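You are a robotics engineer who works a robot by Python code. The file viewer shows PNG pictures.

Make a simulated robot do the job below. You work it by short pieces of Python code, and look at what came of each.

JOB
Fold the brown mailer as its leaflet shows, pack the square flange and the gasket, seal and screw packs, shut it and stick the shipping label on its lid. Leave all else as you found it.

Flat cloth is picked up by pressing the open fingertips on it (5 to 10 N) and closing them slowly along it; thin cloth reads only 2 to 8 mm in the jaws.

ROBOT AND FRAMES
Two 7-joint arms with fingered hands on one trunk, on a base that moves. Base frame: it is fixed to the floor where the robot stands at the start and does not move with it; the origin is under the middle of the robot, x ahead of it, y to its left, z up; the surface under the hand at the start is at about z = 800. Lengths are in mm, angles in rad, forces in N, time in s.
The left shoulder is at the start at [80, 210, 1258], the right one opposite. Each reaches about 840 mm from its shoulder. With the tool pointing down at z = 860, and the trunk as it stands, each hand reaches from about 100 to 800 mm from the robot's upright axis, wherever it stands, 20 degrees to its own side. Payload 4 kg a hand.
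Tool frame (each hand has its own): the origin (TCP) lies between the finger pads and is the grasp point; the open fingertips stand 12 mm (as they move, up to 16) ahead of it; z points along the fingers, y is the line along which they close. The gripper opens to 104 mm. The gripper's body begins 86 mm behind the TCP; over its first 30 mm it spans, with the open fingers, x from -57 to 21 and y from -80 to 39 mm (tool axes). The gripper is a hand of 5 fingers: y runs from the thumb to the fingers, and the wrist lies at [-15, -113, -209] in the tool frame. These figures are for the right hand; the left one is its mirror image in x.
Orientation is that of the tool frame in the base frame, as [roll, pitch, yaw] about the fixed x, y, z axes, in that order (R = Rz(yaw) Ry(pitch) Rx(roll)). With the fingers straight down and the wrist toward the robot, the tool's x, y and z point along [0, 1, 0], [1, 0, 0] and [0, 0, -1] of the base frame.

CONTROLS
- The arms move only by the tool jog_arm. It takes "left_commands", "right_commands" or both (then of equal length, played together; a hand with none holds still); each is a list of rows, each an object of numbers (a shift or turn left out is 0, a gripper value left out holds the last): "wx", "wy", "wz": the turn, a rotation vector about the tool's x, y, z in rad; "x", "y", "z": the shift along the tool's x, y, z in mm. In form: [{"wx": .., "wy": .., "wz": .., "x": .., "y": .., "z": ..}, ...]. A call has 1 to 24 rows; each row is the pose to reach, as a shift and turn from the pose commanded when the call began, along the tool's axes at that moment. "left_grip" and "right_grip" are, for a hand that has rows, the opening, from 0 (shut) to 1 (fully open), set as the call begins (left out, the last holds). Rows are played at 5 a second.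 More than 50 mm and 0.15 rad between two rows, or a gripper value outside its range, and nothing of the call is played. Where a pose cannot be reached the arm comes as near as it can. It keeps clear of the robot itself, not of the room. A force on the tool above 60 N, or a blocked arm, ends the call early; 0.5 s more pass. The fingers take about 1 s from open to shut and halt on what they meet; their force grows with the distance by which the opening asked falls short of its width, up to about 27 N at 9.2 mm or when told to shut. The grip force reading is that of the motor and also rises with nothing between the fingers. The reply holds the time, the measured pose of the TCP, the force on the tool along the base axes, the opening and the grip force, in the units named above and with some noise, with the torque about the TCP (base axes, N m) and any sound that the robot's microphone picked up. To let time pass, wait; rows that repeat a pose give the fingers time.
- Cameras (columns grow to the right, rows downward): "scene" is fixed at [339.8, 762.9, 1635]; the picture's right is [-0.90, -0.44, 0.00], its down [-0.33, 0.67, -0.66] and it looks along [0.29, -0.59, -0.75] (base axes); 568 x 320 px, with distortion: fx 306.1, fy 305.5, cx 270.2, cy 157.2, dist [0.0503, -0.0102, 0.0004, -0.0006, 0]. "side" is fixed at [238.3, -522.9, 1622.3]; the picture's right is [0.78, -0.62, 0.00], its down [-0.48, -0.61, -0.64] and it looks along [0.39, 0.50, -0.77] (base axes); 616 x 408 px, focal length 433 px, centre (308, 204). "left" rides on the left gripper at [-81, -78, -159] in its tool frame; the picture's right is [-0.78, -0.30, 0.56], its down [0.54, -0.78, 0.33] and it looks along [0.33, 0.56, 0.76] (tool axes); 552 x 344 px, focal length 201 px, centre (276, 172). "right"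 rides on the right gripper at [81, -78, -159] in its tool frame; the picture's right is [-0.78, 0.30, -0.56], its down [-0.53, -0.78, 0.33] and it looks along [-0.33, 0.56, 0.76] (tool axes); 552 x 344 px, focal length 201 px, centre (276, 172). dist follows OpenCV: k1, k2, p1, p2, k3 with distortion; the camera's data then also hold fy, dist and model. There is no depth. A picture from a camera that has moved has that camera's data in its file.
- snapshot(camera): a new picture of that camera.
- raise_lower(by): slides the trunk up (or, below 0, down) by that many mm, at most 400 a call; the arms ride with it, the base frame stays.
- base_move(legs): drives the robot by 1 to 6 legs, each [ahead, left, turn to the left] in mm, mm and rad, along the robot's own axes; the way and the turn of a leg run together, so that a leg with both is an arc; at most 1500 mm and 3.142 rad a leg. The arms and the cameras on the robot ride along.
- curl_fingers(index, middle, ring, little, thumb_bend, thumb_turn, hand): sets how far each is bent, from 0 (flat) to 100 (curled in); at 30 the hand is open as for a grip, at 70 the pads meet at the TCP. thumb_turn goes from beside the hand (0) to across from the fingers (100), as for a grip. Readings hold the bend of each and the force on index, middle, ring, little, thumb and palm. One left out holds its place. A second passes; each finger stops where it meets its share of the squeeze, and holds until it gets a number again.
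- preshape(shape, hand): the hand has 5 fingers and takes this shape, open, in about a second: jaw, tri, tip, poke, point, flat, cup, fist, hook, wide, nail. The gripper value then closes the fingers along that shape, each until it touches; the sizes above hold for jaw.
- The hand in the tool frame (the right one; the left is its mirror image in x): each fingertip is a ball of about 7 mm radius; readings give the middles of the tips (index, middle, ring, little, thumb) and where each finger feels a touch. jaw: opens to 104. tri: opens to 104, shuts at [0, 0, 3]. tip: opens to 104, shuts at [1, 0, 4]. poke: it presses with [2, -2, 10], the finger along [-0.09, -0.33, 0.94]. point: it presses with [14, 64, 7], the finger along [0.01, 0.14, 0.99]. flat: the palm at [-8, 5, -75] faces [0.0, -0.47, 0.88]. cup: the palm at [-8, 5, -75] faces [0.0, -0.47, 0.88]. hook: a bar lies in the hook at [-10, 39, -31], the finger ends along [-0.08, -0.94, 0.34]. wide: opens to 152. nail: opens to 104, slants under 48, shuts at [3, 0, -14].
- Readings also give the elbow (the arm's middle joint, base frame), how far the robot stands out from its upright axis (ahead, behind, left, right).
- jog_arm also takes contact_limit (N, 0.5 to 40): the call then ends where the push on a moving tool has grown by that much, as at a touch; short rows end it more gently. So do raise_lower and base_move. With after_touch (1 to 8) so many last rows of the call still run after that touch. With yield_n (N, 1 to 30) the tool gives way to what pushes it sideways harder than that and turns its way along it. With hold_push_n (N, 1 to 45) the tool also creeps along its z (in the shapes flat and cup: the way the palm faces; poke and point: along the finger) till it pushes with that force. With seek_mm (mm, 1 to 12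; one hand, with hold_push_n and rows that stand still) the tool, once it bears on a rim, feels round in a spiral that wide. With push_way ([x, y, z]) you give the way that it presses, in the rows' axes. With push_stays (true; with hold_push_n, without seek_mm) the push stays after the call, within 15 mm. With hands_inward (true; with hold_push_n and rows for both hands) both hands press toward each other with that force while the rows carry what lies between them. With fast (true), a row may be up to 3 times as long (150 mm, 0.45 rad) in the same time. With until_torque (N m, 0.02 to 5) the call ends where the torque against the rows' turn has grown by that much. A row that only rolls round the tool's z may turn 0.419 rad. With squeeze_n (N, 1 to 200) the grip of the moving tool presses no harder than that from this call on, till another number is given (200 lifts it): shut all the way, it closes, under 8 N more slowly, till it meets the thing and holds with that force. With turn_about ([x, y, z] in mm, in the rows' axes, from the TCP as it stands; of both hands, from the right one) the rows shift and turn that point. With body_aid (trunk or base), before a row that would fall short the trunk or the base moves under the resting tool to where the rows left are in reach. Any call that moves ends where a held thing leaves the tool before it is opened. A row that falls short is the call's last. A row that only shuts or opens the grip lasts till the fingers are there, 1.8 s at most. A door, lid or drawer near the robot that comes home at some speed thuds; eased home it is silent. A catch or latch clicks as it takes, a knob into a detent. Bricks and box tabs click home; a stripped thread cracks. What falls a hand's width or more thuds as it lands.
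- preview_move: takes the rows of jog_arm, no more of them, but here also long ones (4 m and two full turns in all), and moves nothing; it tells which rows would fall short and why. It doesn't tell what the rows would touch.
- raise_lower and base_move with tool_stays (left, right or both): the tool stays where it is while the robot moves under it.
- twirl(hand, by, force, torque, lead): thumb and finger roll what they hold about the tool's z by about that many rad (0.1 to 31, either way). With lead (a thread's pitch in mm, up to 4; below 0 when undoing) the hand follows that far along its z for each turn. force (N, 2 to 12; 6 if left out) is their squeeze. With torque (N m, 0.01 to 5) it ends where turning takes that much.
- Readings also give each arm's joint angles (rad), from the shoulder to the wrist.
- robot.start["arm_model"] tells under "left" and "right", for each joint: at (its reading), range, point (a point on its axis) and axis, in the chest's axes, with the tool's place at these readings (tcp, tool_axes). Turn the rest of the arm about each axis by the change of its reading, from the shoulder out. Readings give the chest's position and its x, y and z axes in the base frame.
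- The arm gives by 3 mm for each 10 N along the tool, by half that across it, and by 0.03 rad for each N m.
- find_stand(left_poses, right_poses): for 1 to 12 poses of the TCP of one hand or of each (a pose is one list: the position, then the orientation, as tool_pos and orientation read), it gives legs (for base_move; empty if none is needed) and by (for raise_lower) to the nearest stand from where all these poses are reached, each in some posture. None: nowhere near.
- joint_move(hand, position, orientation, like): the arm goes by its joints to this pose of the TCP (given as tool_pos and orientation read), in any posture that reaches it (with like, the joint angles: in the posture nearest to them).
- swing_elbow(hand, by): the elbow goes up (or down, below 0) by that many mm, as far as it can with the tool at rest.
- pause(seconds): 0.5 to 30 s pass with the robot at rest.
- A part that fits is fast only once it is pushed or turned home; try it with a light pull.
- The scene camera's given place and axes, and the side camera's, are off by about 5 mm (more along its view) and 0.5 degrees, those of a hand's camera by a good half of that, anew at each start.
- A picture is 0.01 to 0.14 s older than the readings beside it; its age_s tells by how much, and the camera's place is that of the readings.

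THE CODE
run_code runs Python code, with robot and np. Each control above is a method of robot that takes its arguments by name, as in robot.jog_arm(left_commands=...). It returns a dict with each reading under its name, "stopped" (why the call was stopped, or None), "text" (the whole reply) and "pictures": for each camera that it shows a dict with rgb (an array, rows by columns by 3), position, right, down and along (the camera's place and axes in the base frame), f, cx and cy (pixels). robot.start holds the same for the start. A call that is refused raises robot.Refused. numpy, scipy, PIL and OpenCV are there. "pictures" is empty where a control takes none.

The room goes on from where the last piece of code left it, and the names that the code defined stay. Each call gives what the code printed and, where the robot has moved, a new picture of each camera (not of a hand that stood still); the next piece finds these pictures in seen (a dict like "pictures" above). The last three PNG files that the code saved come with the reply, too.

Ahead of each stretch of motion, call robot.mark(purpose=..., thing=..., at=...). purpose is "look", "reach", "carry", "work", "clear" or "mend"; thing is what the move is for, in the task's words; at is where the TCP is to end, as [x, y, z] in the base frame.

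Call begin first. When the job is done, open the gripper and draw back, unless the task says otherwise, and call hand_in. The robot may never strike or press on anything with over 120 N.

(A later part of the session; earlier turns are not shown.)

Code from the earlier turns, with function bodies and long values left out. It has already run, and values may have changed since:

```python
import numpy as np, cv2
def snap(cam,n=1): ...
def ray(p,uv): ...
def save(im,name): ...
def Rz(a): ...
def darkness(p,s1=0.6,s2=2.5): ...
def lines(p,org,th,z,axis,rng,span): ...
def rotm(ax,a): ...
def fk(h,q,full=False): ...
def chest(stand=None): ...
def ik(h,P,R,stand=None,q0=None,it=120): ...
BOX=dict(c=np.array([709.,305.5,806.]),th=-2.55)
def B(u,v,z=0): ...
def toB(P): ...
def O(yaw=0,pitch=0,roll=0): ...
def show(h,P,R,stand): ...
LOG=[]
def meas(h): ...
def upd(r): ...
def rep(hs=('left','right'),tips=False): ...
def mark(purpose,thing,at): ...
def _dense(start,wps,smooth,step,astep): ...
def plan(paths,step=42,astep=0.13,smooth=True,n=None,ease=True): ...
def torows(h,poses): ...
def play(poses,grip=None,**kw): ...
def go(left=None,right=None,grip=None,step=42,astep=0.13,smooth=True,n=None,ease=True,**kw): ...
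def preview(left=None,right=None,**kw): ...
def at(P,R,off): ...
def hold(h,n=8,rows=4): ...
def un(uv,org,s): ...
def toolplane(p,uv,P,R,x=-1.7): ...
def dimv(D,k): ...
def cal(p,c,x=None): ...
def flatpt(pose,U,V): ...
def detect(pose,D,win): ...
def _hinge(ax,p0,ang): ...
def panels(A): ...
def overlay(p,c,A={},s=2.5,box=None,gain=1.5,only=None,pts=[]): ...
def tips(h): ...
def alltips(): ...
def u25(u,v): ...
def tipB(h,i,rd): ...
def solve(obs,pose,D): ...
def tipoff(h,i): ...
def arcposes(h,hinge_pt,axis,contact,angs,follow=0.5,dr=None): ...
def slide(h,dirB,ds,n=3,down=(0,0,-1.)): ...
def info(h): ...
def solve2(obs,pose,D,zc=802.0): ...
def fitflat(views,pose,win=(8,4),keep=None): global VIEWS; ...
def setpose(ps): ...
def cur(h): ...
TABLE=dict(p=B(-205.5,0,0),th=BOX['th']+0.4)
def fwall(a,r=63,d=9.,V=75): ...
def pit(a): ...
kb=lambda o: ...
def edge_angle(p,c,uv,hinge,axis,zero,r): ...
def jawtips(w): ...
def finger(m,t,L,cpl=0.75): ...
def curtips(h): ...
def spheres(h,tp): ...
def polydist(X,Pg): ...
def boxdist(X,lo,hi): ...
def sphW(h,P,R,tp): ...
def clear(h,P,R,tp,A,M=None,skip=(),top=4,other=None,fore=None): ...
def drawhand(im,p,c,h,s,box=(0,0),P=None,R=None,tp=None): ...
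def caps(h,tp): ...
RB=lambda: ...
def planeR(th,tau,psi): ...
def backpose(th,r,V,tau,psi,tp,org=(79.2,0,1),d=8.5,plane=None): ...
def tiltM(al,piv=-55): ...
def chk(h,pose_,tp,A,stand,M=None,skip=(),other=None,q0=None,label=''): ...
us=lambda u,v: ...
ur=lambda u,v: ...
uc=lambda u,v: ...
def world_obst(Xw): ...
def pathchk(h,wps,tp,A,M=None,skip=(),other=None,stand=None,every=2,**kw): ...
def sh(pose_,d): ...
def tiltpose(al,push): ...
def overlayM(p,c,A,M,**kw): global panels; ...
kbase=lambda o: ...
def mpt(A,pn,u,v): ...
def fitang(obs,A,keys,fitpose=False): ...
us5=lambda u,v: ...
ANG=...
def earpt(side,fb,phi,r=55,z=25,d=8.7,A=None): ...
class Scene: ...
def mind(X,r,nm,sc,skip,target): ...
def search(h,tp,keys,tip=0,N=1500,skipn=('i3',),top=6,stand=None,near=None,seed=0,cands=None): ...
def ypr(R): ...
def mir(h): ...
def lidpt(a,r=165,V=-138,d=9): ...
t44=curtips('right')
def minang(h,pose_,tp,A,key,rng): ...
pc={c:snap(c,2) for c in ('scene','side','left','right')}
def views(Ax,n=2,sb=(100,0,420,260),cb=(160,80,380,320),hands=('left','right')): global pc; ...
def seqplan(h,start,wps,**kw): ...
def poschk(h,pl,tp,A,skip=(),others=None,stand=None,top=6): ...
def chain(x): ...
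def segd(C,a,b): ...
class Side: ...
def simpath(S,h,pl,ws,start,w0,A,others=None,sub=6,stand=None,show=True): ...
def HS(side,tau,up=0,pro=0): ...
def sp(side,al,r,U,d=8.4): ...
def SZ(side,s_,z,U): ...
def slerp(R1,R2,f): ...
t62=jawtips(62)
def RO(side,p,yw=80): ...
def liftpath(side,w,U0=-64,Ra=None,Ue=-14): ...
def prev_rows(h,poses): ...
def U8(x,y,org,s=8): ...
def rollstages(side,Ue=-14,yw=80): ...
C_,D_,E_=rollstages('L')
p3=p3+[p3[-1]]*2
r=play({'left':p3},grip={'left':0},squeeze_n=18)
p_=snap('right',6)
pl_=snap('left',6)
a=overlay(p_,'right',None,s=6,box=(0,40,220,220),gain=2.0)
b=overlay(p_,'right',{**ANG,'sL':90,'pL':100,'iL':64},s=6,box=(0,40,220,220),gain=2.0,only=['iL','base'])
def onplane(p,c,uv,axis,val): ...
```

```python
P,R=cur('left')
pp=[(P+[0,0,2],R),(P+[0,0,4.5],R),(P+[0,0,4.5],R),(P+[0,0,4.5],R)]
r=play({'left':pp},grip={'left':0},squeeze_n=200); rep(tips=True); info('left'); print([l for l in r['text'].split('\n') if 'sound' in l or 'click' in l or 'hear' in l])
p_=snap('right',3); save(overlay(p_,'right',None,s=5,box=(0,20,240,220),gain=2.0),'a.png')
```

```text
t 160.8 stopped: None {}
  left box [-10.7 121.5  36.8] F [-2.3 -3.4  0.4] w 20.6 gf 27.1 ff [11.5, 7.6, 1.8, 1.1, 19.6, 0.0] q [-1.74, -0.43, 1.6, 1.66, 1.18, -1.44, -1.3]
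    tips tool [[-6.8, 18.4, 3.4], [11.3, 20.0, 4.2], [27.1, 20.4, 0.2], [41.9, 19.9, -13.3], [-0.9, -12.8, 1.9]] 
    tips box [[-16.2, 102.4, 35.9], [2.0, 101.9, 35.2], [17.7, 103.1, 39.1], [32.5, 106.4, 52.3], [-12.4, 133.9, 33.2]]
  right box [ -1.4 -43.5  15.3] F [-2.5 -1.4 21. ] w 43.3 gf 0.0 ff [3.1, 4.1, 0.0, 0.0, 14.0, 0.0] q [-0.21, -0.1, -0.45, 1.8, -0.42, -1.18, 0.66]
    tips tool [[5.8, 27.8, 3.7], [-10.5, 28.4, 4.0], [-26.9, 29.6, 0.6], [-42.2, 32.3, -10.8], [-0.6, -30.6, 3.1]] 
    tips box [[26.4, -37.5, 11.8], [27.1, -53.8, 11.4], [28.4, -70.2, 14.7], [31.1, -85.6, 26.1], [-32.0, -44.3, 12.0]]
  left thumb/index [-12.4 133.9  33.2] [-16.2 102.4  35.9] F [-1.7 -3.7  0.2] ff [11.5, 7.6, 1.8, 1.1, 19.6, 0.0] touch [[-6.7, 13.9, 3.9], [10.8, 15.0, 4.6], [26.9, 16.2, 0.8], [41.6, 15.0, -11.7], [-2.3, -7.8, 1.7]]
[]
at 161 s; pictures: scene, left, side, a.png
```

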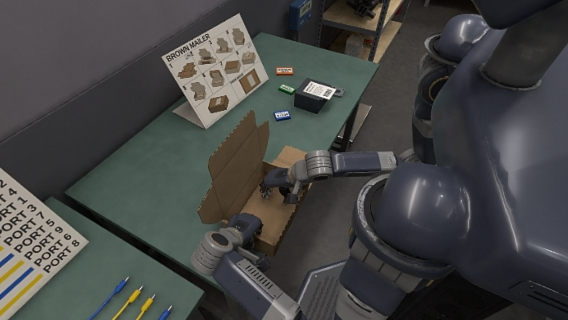

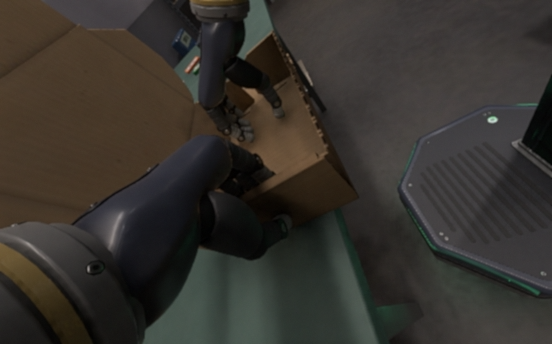

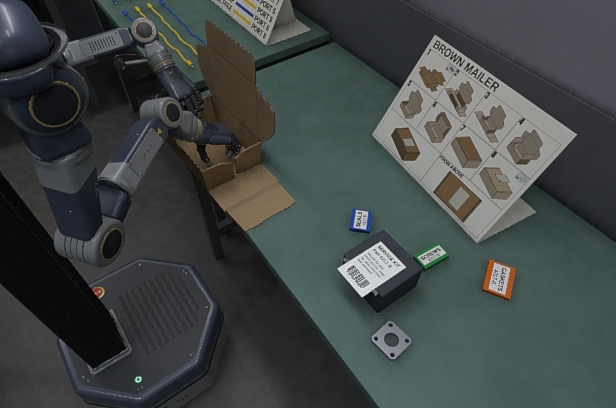

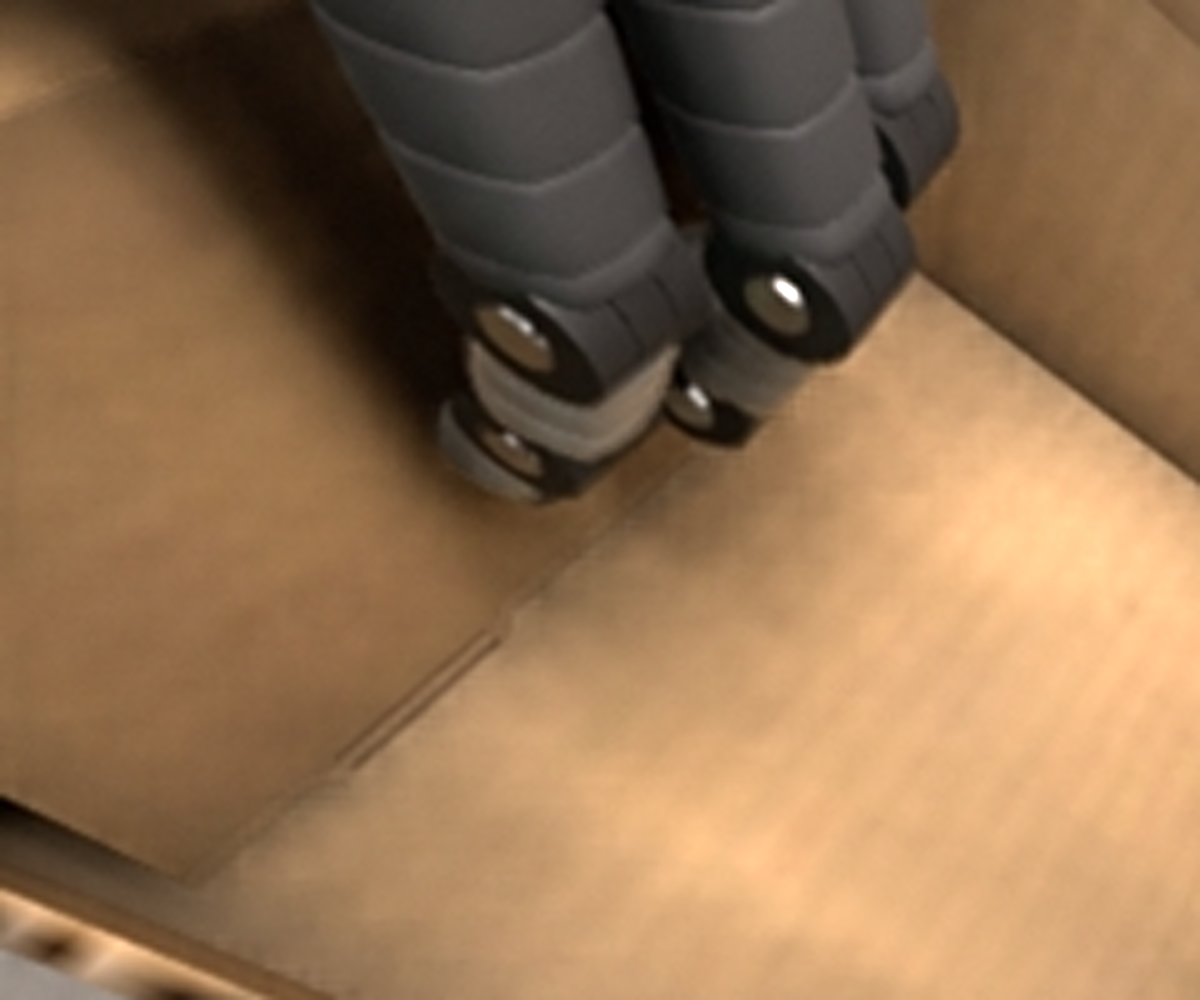

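```python
p_=snap('right',12); pl_=snap('left',8); ps_=snap('scene',8); pd_=snap('side',8)
a=overlay(p_,'right',None,s=14,box=(30,130,120,205),gain=2.0); save(a,'a.png')
save(np.hstack([overlay(pl_,'left',None,s=12,box=(270,125,370,210),gain=2.2)[:1000],overlay(ps_,'scene',None,s=20,box=(250,220,290,270),gain=1.6)[:1000]]),'b.png')
save(overlay(pd_,'side',None,s=20,box=(185,80,240,130),gain=2),'c.png')
print(onplane(p_,'right',U8(190,885,(0,20),5),2,6))
```

```text
[-70.1  98.8   6. ]
at 165 s; pictures: a.png, b.png, c.png
```

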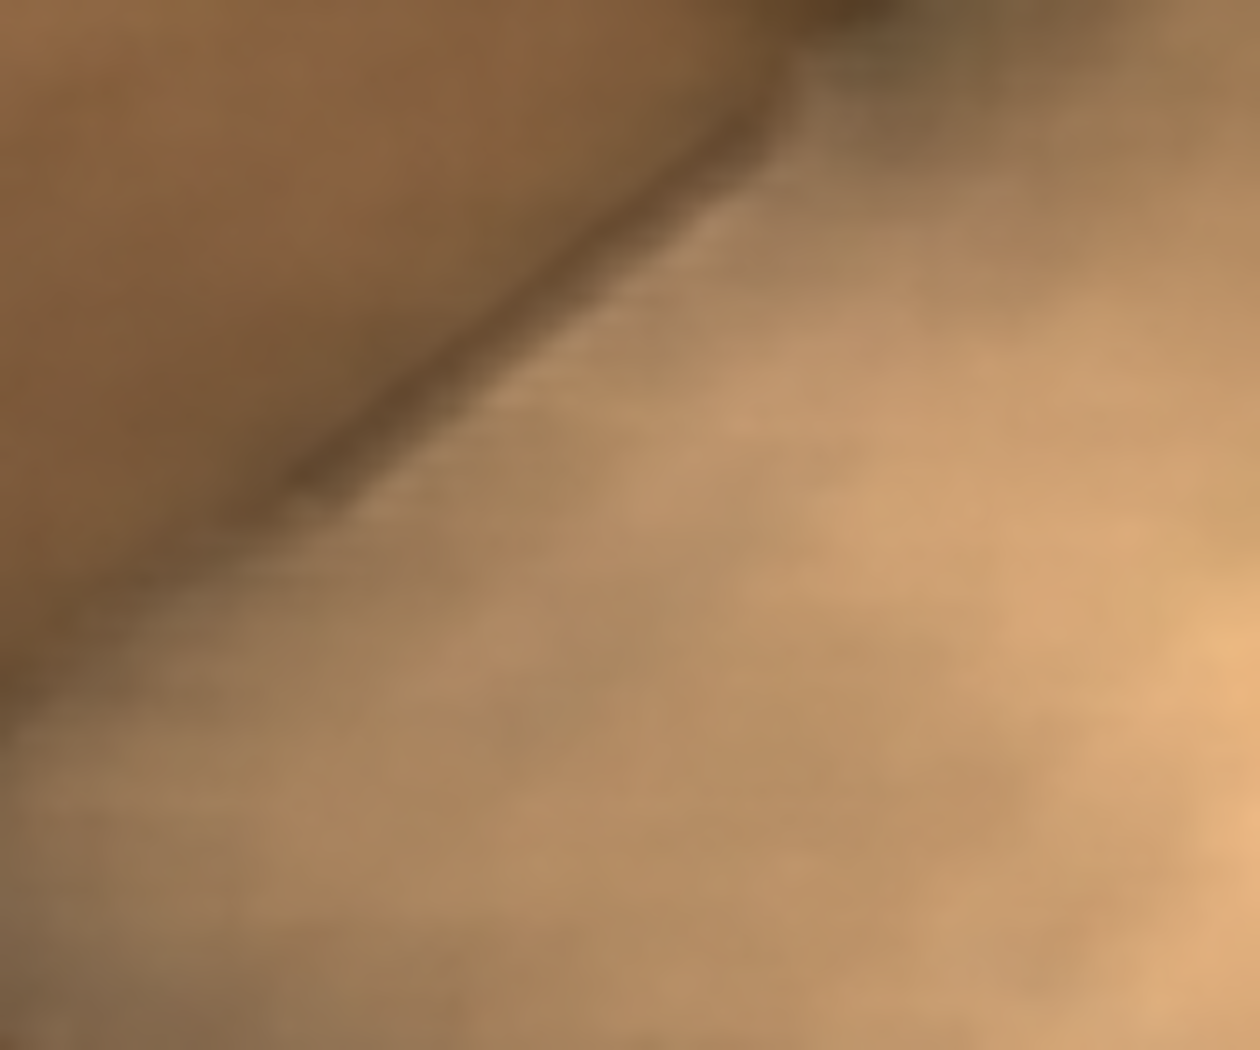

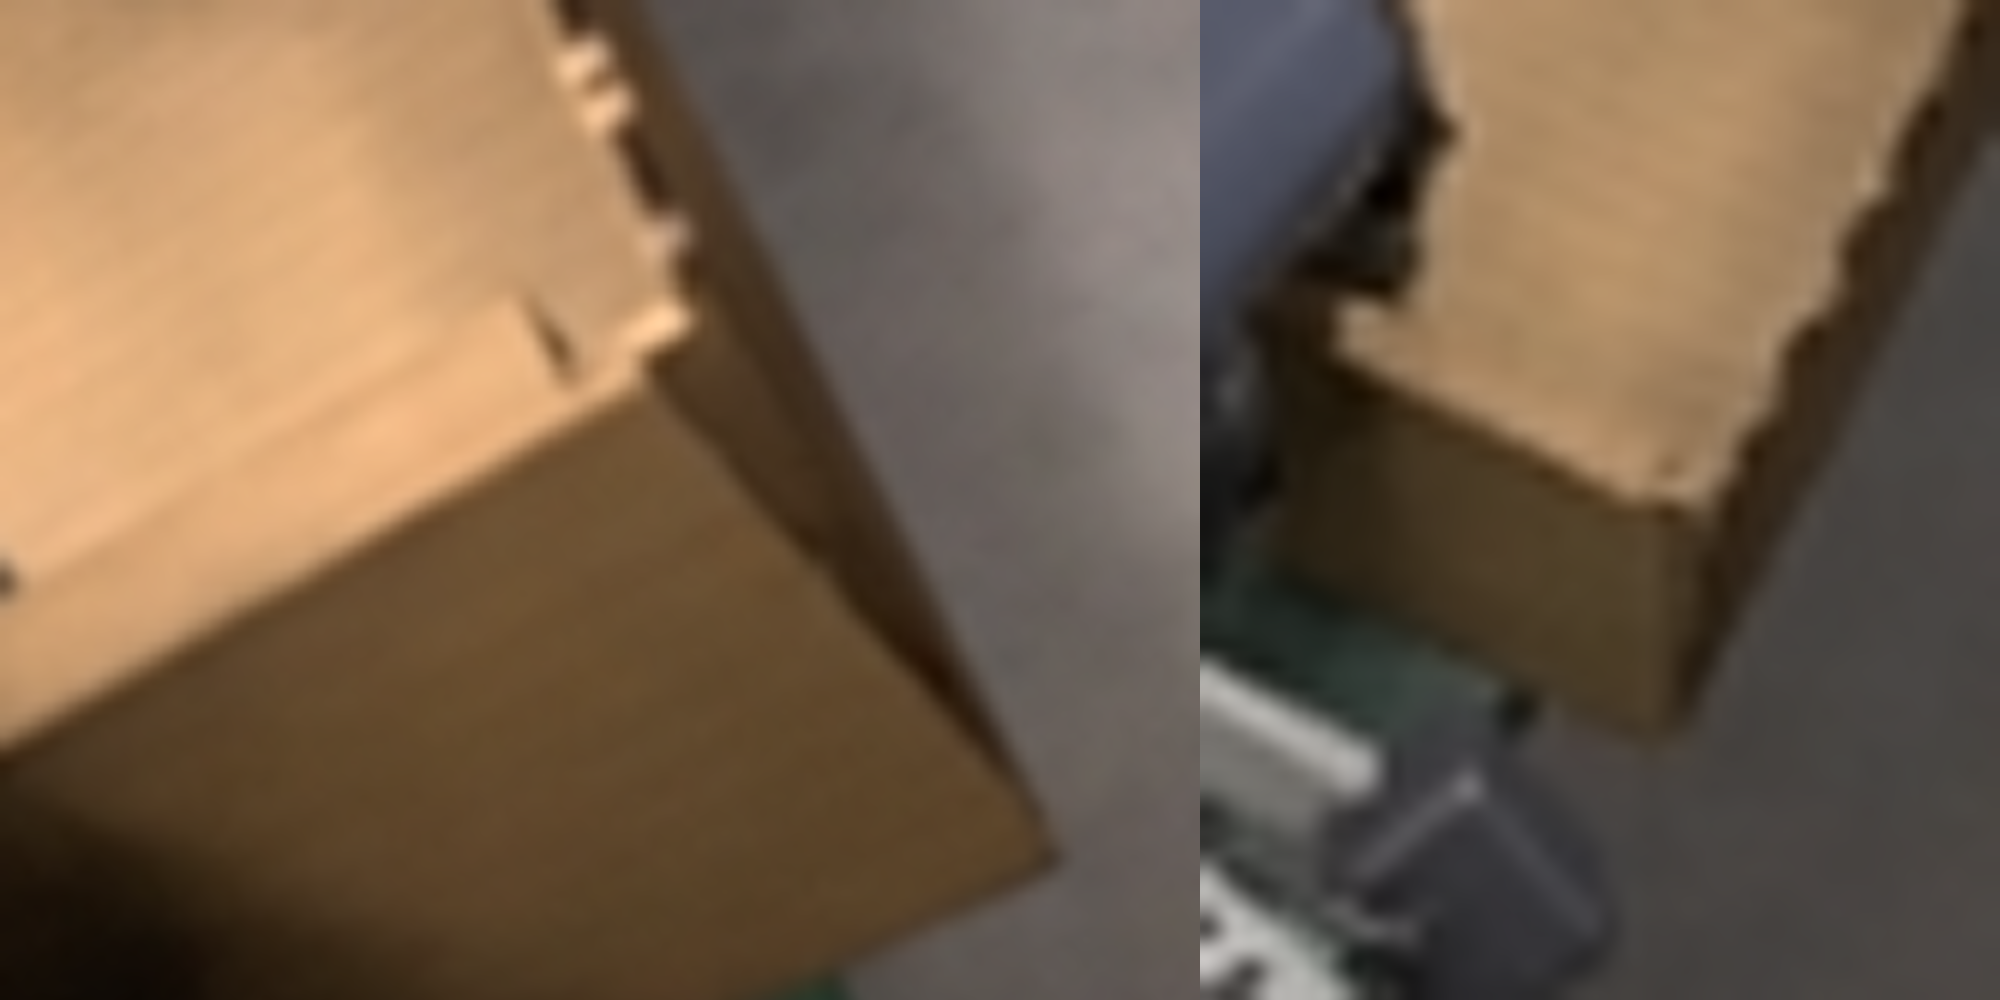

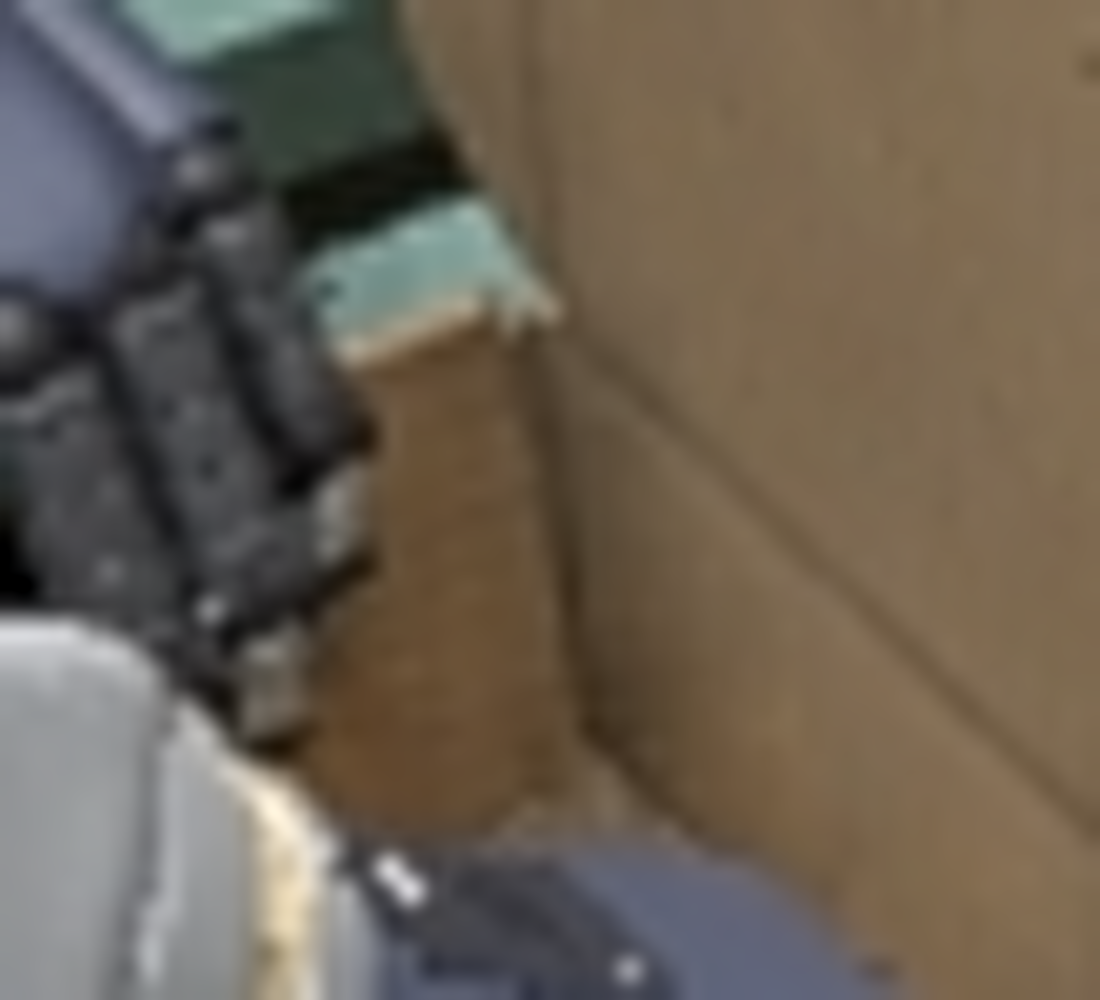

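```python
rr=robot.snapshot(camera='right'); print([k for k in rr.keys()][:60]); 
if 'left_grip_width' in rr: upd(rr); rep(tips=True)
print(rr['text'][:300])
p_=rr['pictures']['right']; save(overlay(p_,'right',None,s=5,box=(0,20,240,220),gain=2.0),'a.png')
```

```text
['stopped', 'text', 'taken', 'pictures']
taken
at 165 s; pictures: a.png
```

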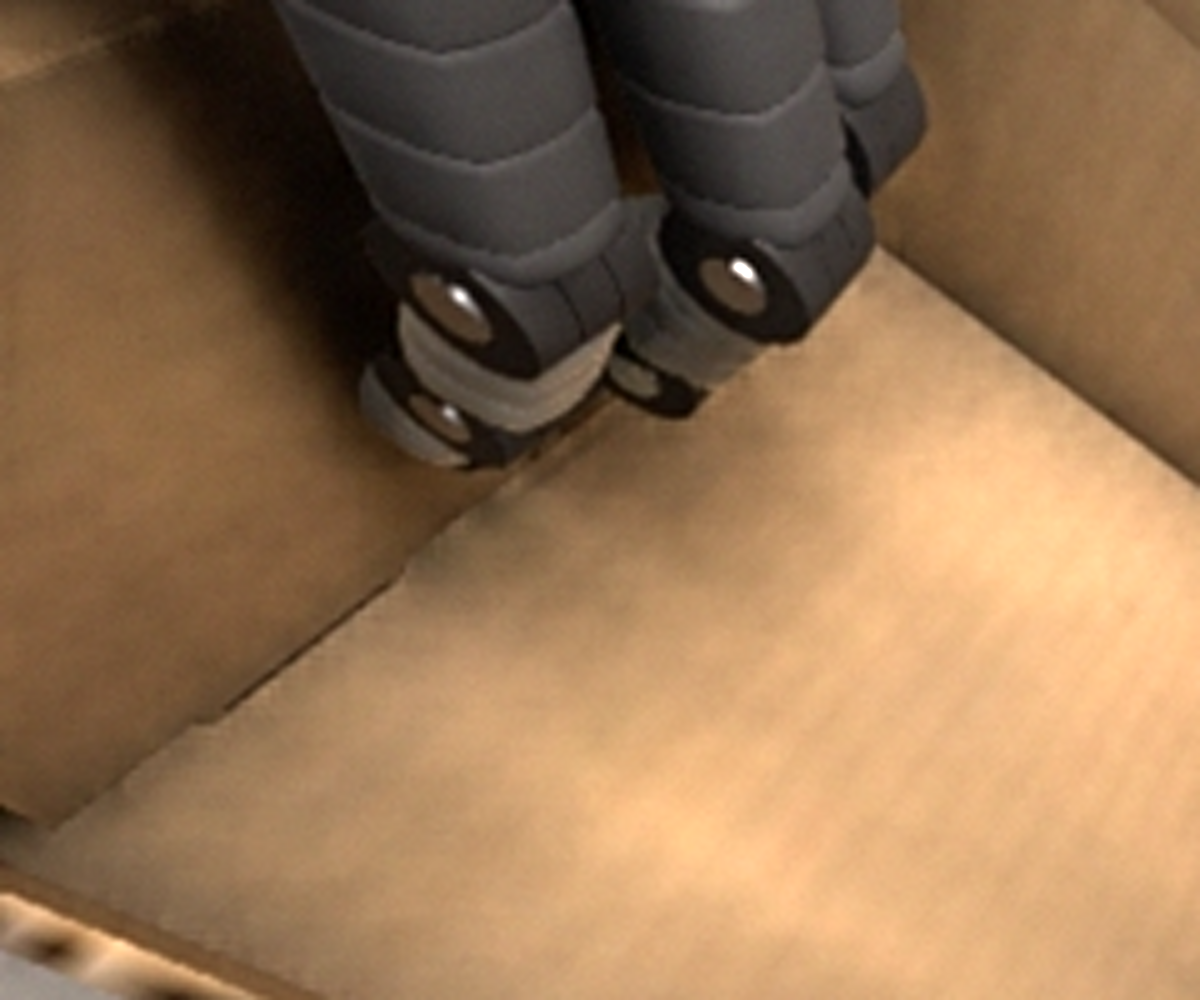

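```python
print(onplane(p_,'right',U8(45,830,(0,20),5),2,5))
def snd(r): print('sound:',[l for l in r['text'].split('\n') if any(k in l for k in('sound','click','heard','thud','crack'))])
r=upd(robot.jog_arm(left_commands=[dict(z=-1.0),dict(z=-2.0),dict(z=-2.0),dict(z=-2.0),dict(z=-2.0)],left_grip=0)); rep(tips=True); info('left'); snd(r)
p_=snap('right',1); save(overlay(p_,'right',None,s=5,box=(0,20,240,220),gain=2.0),'a.png')
```

```text
[-72.  112.7   5. ]
t 166.2 stopped: None {}
  left box [-10.3 123.   37.6] F [-0.7  1.4 -1. ] w 8.4 gf 27.4 ff [8.6, 5.5, 1.4, 2.5, 19.9, 0.0] q [-1.75, -0.44, 1.6, 1.66, 1.18, -1.44, -1.3]
    tips tool [[-5.3, 9.1, 3.2], [10.7, 11.1, 2.7], [28.0, 14.9, -0.3], [42.6, 15.8, -12.9], [2.2, -9.0, 2.4]] 
    tips box [[-14.9, 113.2, 35.7], [1.2, 112.4, 36.3], [18.7, 110.2, 39.6], [33.3, 112.0, 52.1], [-8.7, 131.7, 34.0]]
  right box [  0.8 -43.4  14.2] F [ 0.1 -1.4 21.1] w 44.3 gf 0.1 ff [0.0, 1.8, 0.0, 0.0, 20.2, 0.1] q [-0.2, -0.1, -0.45, 1.8, -0.42, -1.19, 0.66]
    tips tool [[6.1, 28.9, 4.3], [-10.8, 29.2, 4.8], [-26.9, 29.6, 0.6], [-42.2, 32.3, -10.8], [-1.4, -29.5, 2.9]] 
    tips box [[29.7, -37.2, 9.9], [30.0, -54.1, 9.4], [30.5, -70.2, 13.5], [33.2, -85.5, 24.8], [-28.7, -44.9, 11.3]]
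  left thumb/index [ -8.7 131.7  34. ] [-14.9 113.2  35.7] F [-1.3  1.7 -1.3] ff [8.6, 5.5, 1.4, 2.5, 19.9, 0.0] touch [[-4.4, 4.7, 2.7], [10.7, 6.3, 2.7], [27.3, 8.3, -1.3], [44.0, 11.2, -13.6], [2.2, -4.0, 2.4]]
sound: []
at 166 s; pictures: scene, left, side, a.png
```

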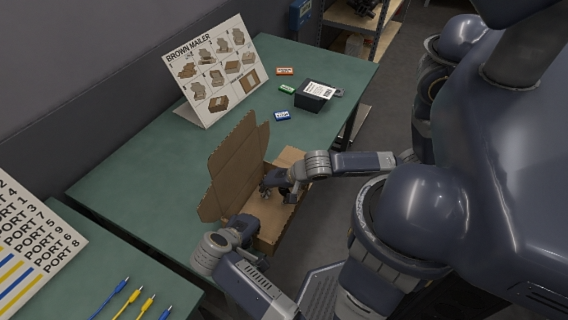

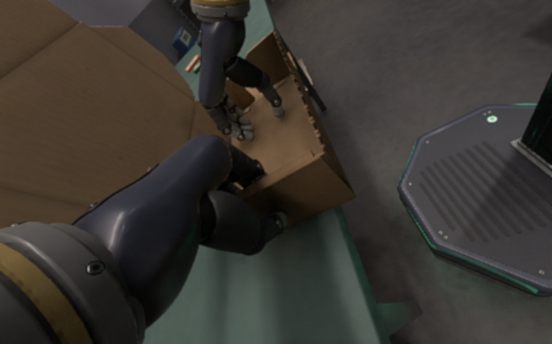

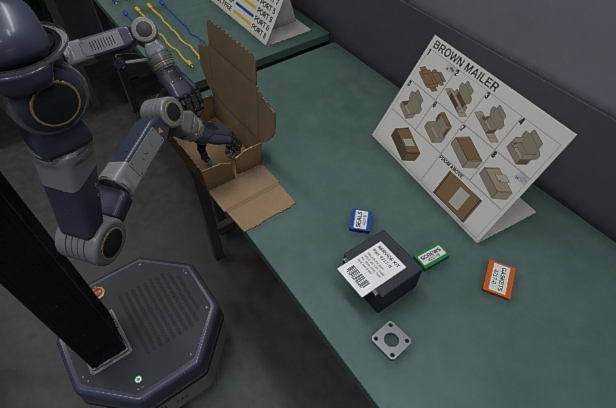

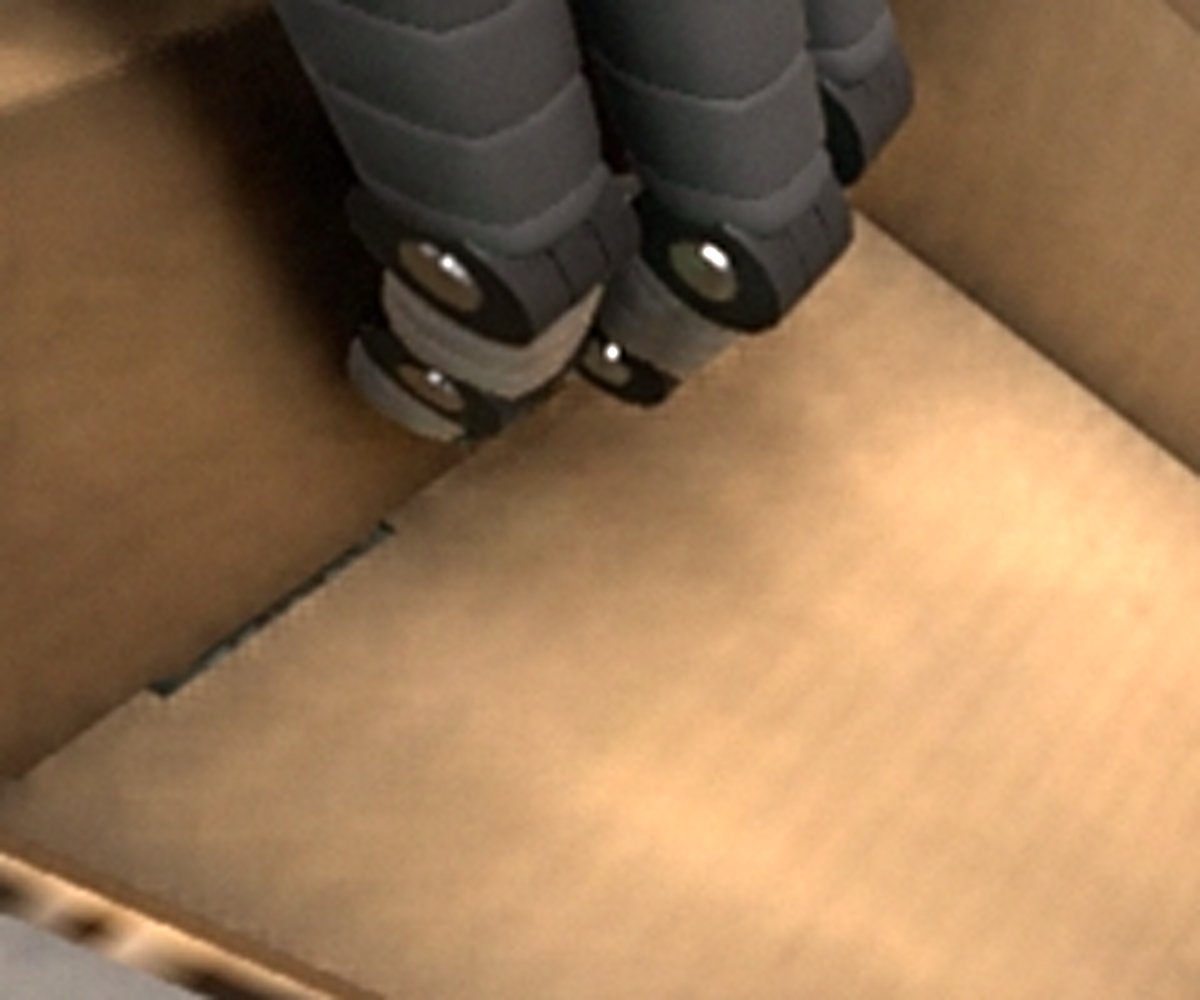

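```python
print([k for k in r.keys() if not k.startswith(('left_','right_'))])
P,R=cur('left')
pp=[(P+[0,0,-2],R),(P+[0,0,-1],R),(B(-10,118,52),RO('L',8,84)),(B(-10,116,80),RO('L',8,78)),(B(-10,114,98),RO('L',8,72))]
mark('clear','left side wall',pp[-1][0])
r=play({'left':pp},grip={'left':0.42}); rep(); snd(r)
ANG.update(sL=90,pL=90,iL=90,ebL=90,efL=90)
views(ANG)
save(overlay(pc['right'],'right',None,s=5,box=(0,20,240,220),gain=2.0),'b.png')
```

```text
['stopped', 'text', 'time_s', "left joints allow a turn about the tool's z of", 'trunk travel left (down, up)', 'robot x, y, heading', 'stands out', 'chest position', 'chest axes', 'pictures']
t 167.6 stopped: None {'heard': 'click, click'}
  left box [-10.4 113.3 100.2] F [ 1.2 -0.4 -0.3] w 44.1 gf 0.1 ff [0.0, 0.1, 0.0, 0.1, 0.0, 0.0] q [-1.57, -0.35, 1.55, 1.93, 1.05, -1.46, -0.99]
  right box [  0.2 -43.8  14.3] F [ 0.1 -1.9 22.2] w 42.6 gf 0.1 ff [1.8, 3.3, 0.0, 0.1, 16.6, 0.0] q [-0.2, -0.1, -0.45, 1.8, -0.42, -1.18, 0.66]
sound: ['heard: click, click']
at 168 s; pictures: scene, left, side, a.png, c.png, b.png
```

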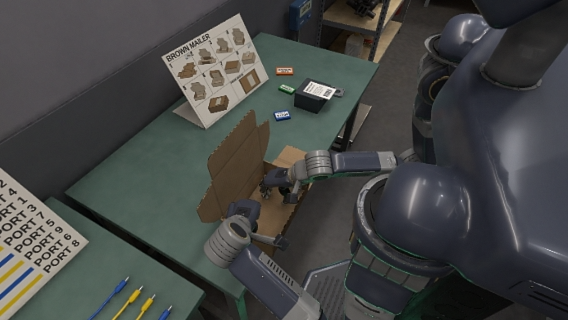

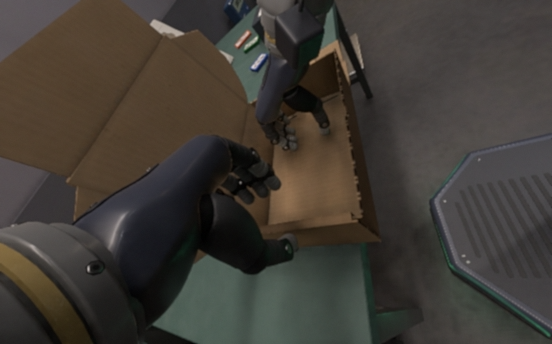

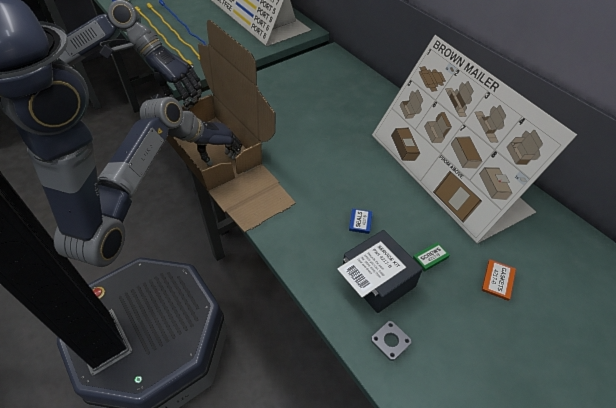

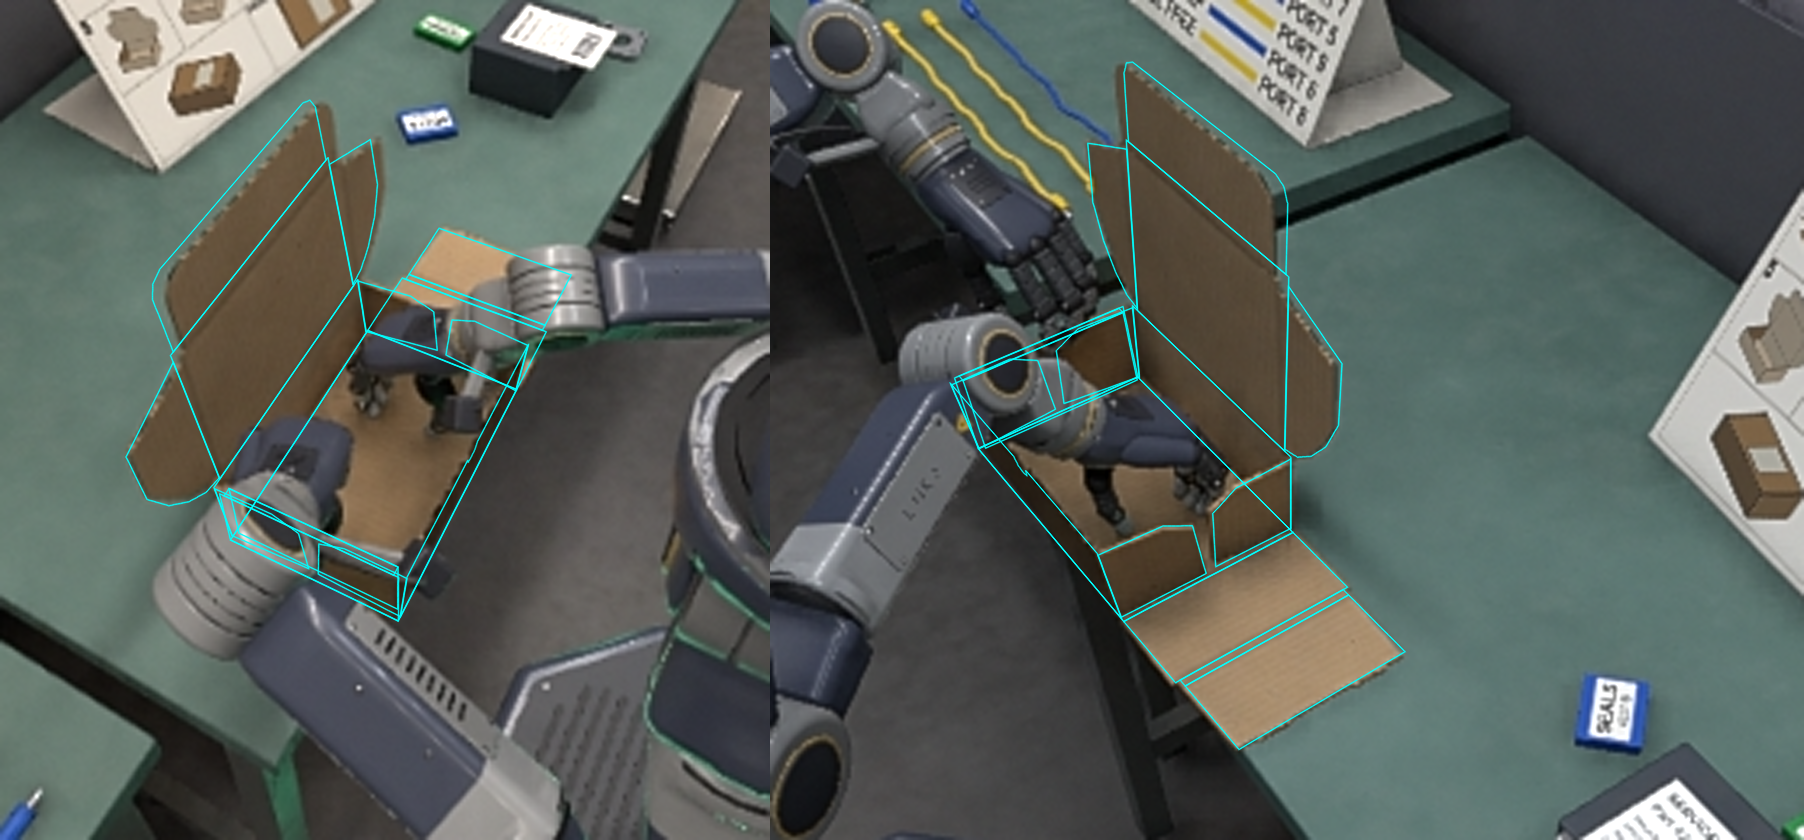

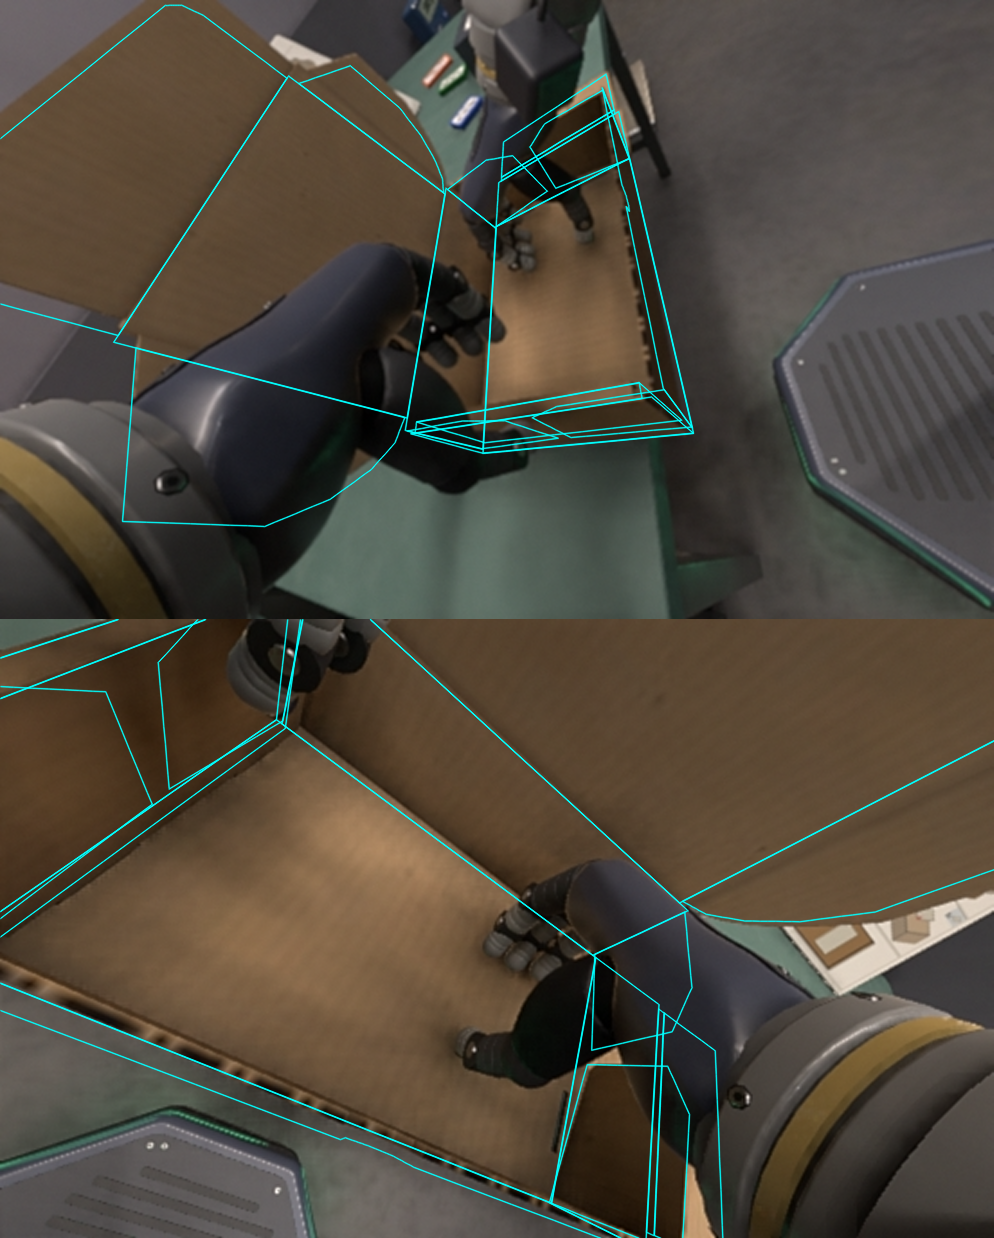

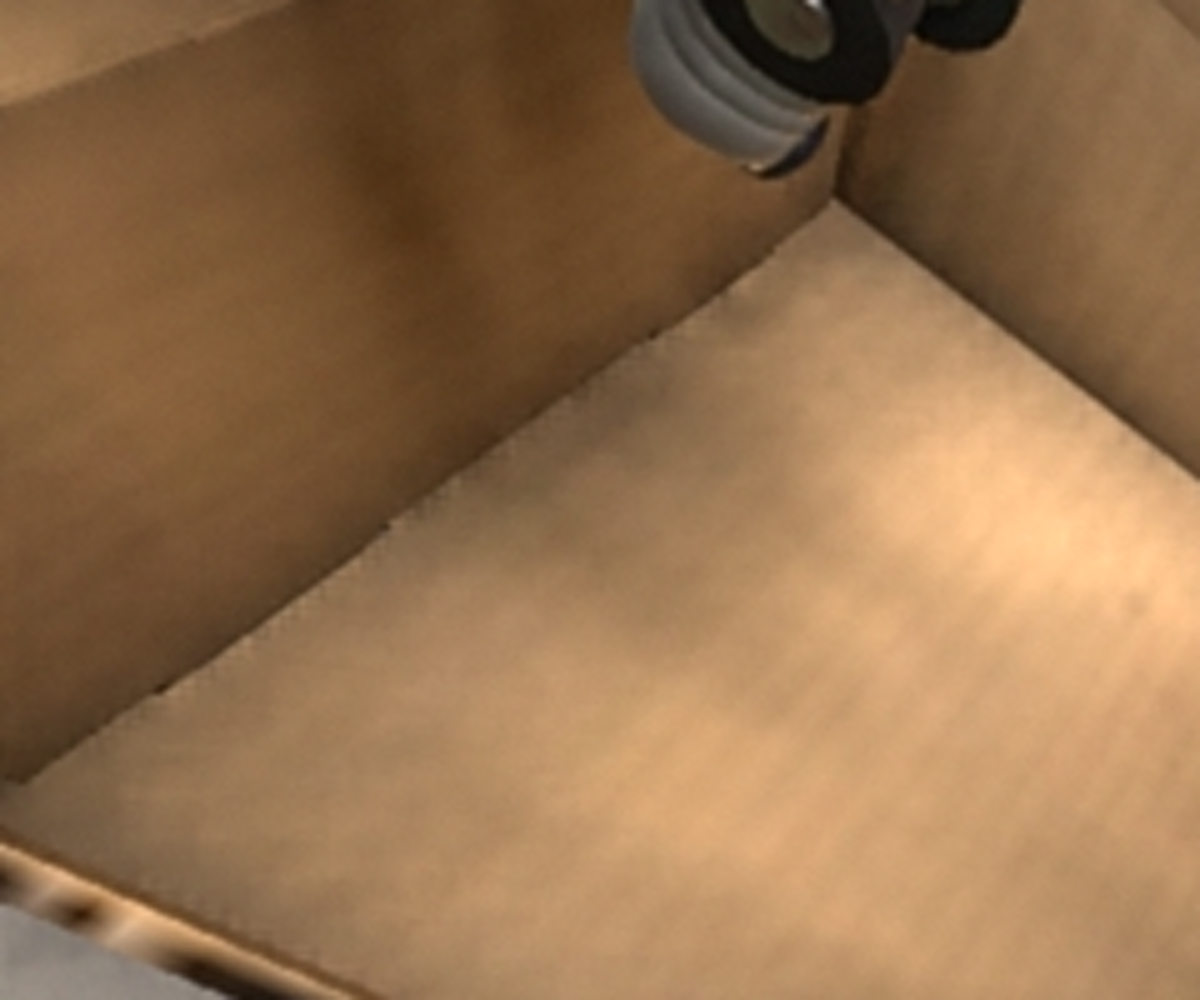

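```python
pd_=snap('side',6)
ANG.update(b=88,lid=-2,f=89)
def tedge(V):
    p=toB(TABLE['p']); d=Rz(TABLE['th']-BOX['th'])@[0,1,0]; return p[0]+(V-p[1])/d[1]*d[0]
print([(V,round(tedge(V),1)) for V in (188,0,-150,-188,-284)])
pts=[(tedge(V),V,0) for V in (-300,-330,-360,-400)]+[(-79.2,V,3) for V in(-130,-160,-200)]
save(overlay(pd_,'side',None,s=10,box=(190,160,300,270),gain=1.8,pts=pts),'a.png')
oth=sphW('left',B(5,45,14),O(-20,0,0),t44)
for up in (0,15,25):
  for tau in (35,45):
    R=HS('R',tau,up,8)
    chk('right',at(sp('R',0,56,-75.5,15),R,t62[0]),t62,ANG,None,other=oth,label=f'{tau} {up}')
```

```text
[(188, np.float64(-49.2)), (0, np.float64(-57.4)), (-150, np.float64(-64.0)), (-188, np.float64(-65.7)), (-284, np.float64(-69.9))]
35 0 right [-100. -155.  -23.] err 0/0 mg 0.56 [0.1, -0.6, -0.1, 1.1, 0.0, 1.1, 1.4] elb [  76.  122. 1020.] [(3, 'table', 'm3'), (5, 'sR', 'i2'), (9, 'pR', 'i2'), (13, 'iR', 'i2')]
45 0 right [-105. -159.  -23.] err 0/0 mg 0.54 [-0.4, -0.6, 0.0, 1.1, 0.3, 1.0, 1.3] elb [  83.   33. 1023.] [(3, 'table', 'm3'), (4, 'sR', 'i2'), (7, 'pR', 'i2'), (10, 'iR', 'i2')]
35 15 right [ -98. -155.  -29.] err 0/0 mg 0.47 [-0.0, -0.3, -0.1, 0.6, 0.1, 1.5, 1.4] elb [144. 100. 980.] [(-2, 'table', 'm3'), (6, 'sR', 'i3'), (10, 'pR', 'i2'), (14, 'iR', 'i2')]
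45 15 right [-102. -160.  -30.] err 0/0 mg 0.52 [-0.5, -0.4, 0.1, 0.7, 0.2, 1.5, 1.4] elb [145.  46. 985.] [(-2, 'table', 'm3'), (5, 'sR', 'i2'), (8, 'pR', 'i2'), (11, 'iR', 'i2')]
35 25 right [ -95. -156.  -33.] err 6/1 mg 0.02 [-0.6, 0.0, -0.9, 0.1, 1.4, 2.0, 1.4] elb [260.  84. 959.] [(-4, 'table', 'm3'), (6, 'sR', 'i3'), (11, 'pR', 'i2'), (15, 'iR', 'i2')]
45 25 right [-100. -161.  -34.] err 0/0 mg 0.14 [-0.8, -0.1, 0.6, 0.2, 0.1, 1.9, 1.4] elb [218.  74. 962.] [(-4, 'table', 'm3'), (6, 'sR', 'i3'), (9, 'pR', 'i2'), (12, 'iR', 'i2')]
at 168 s; pictures: a.png
```

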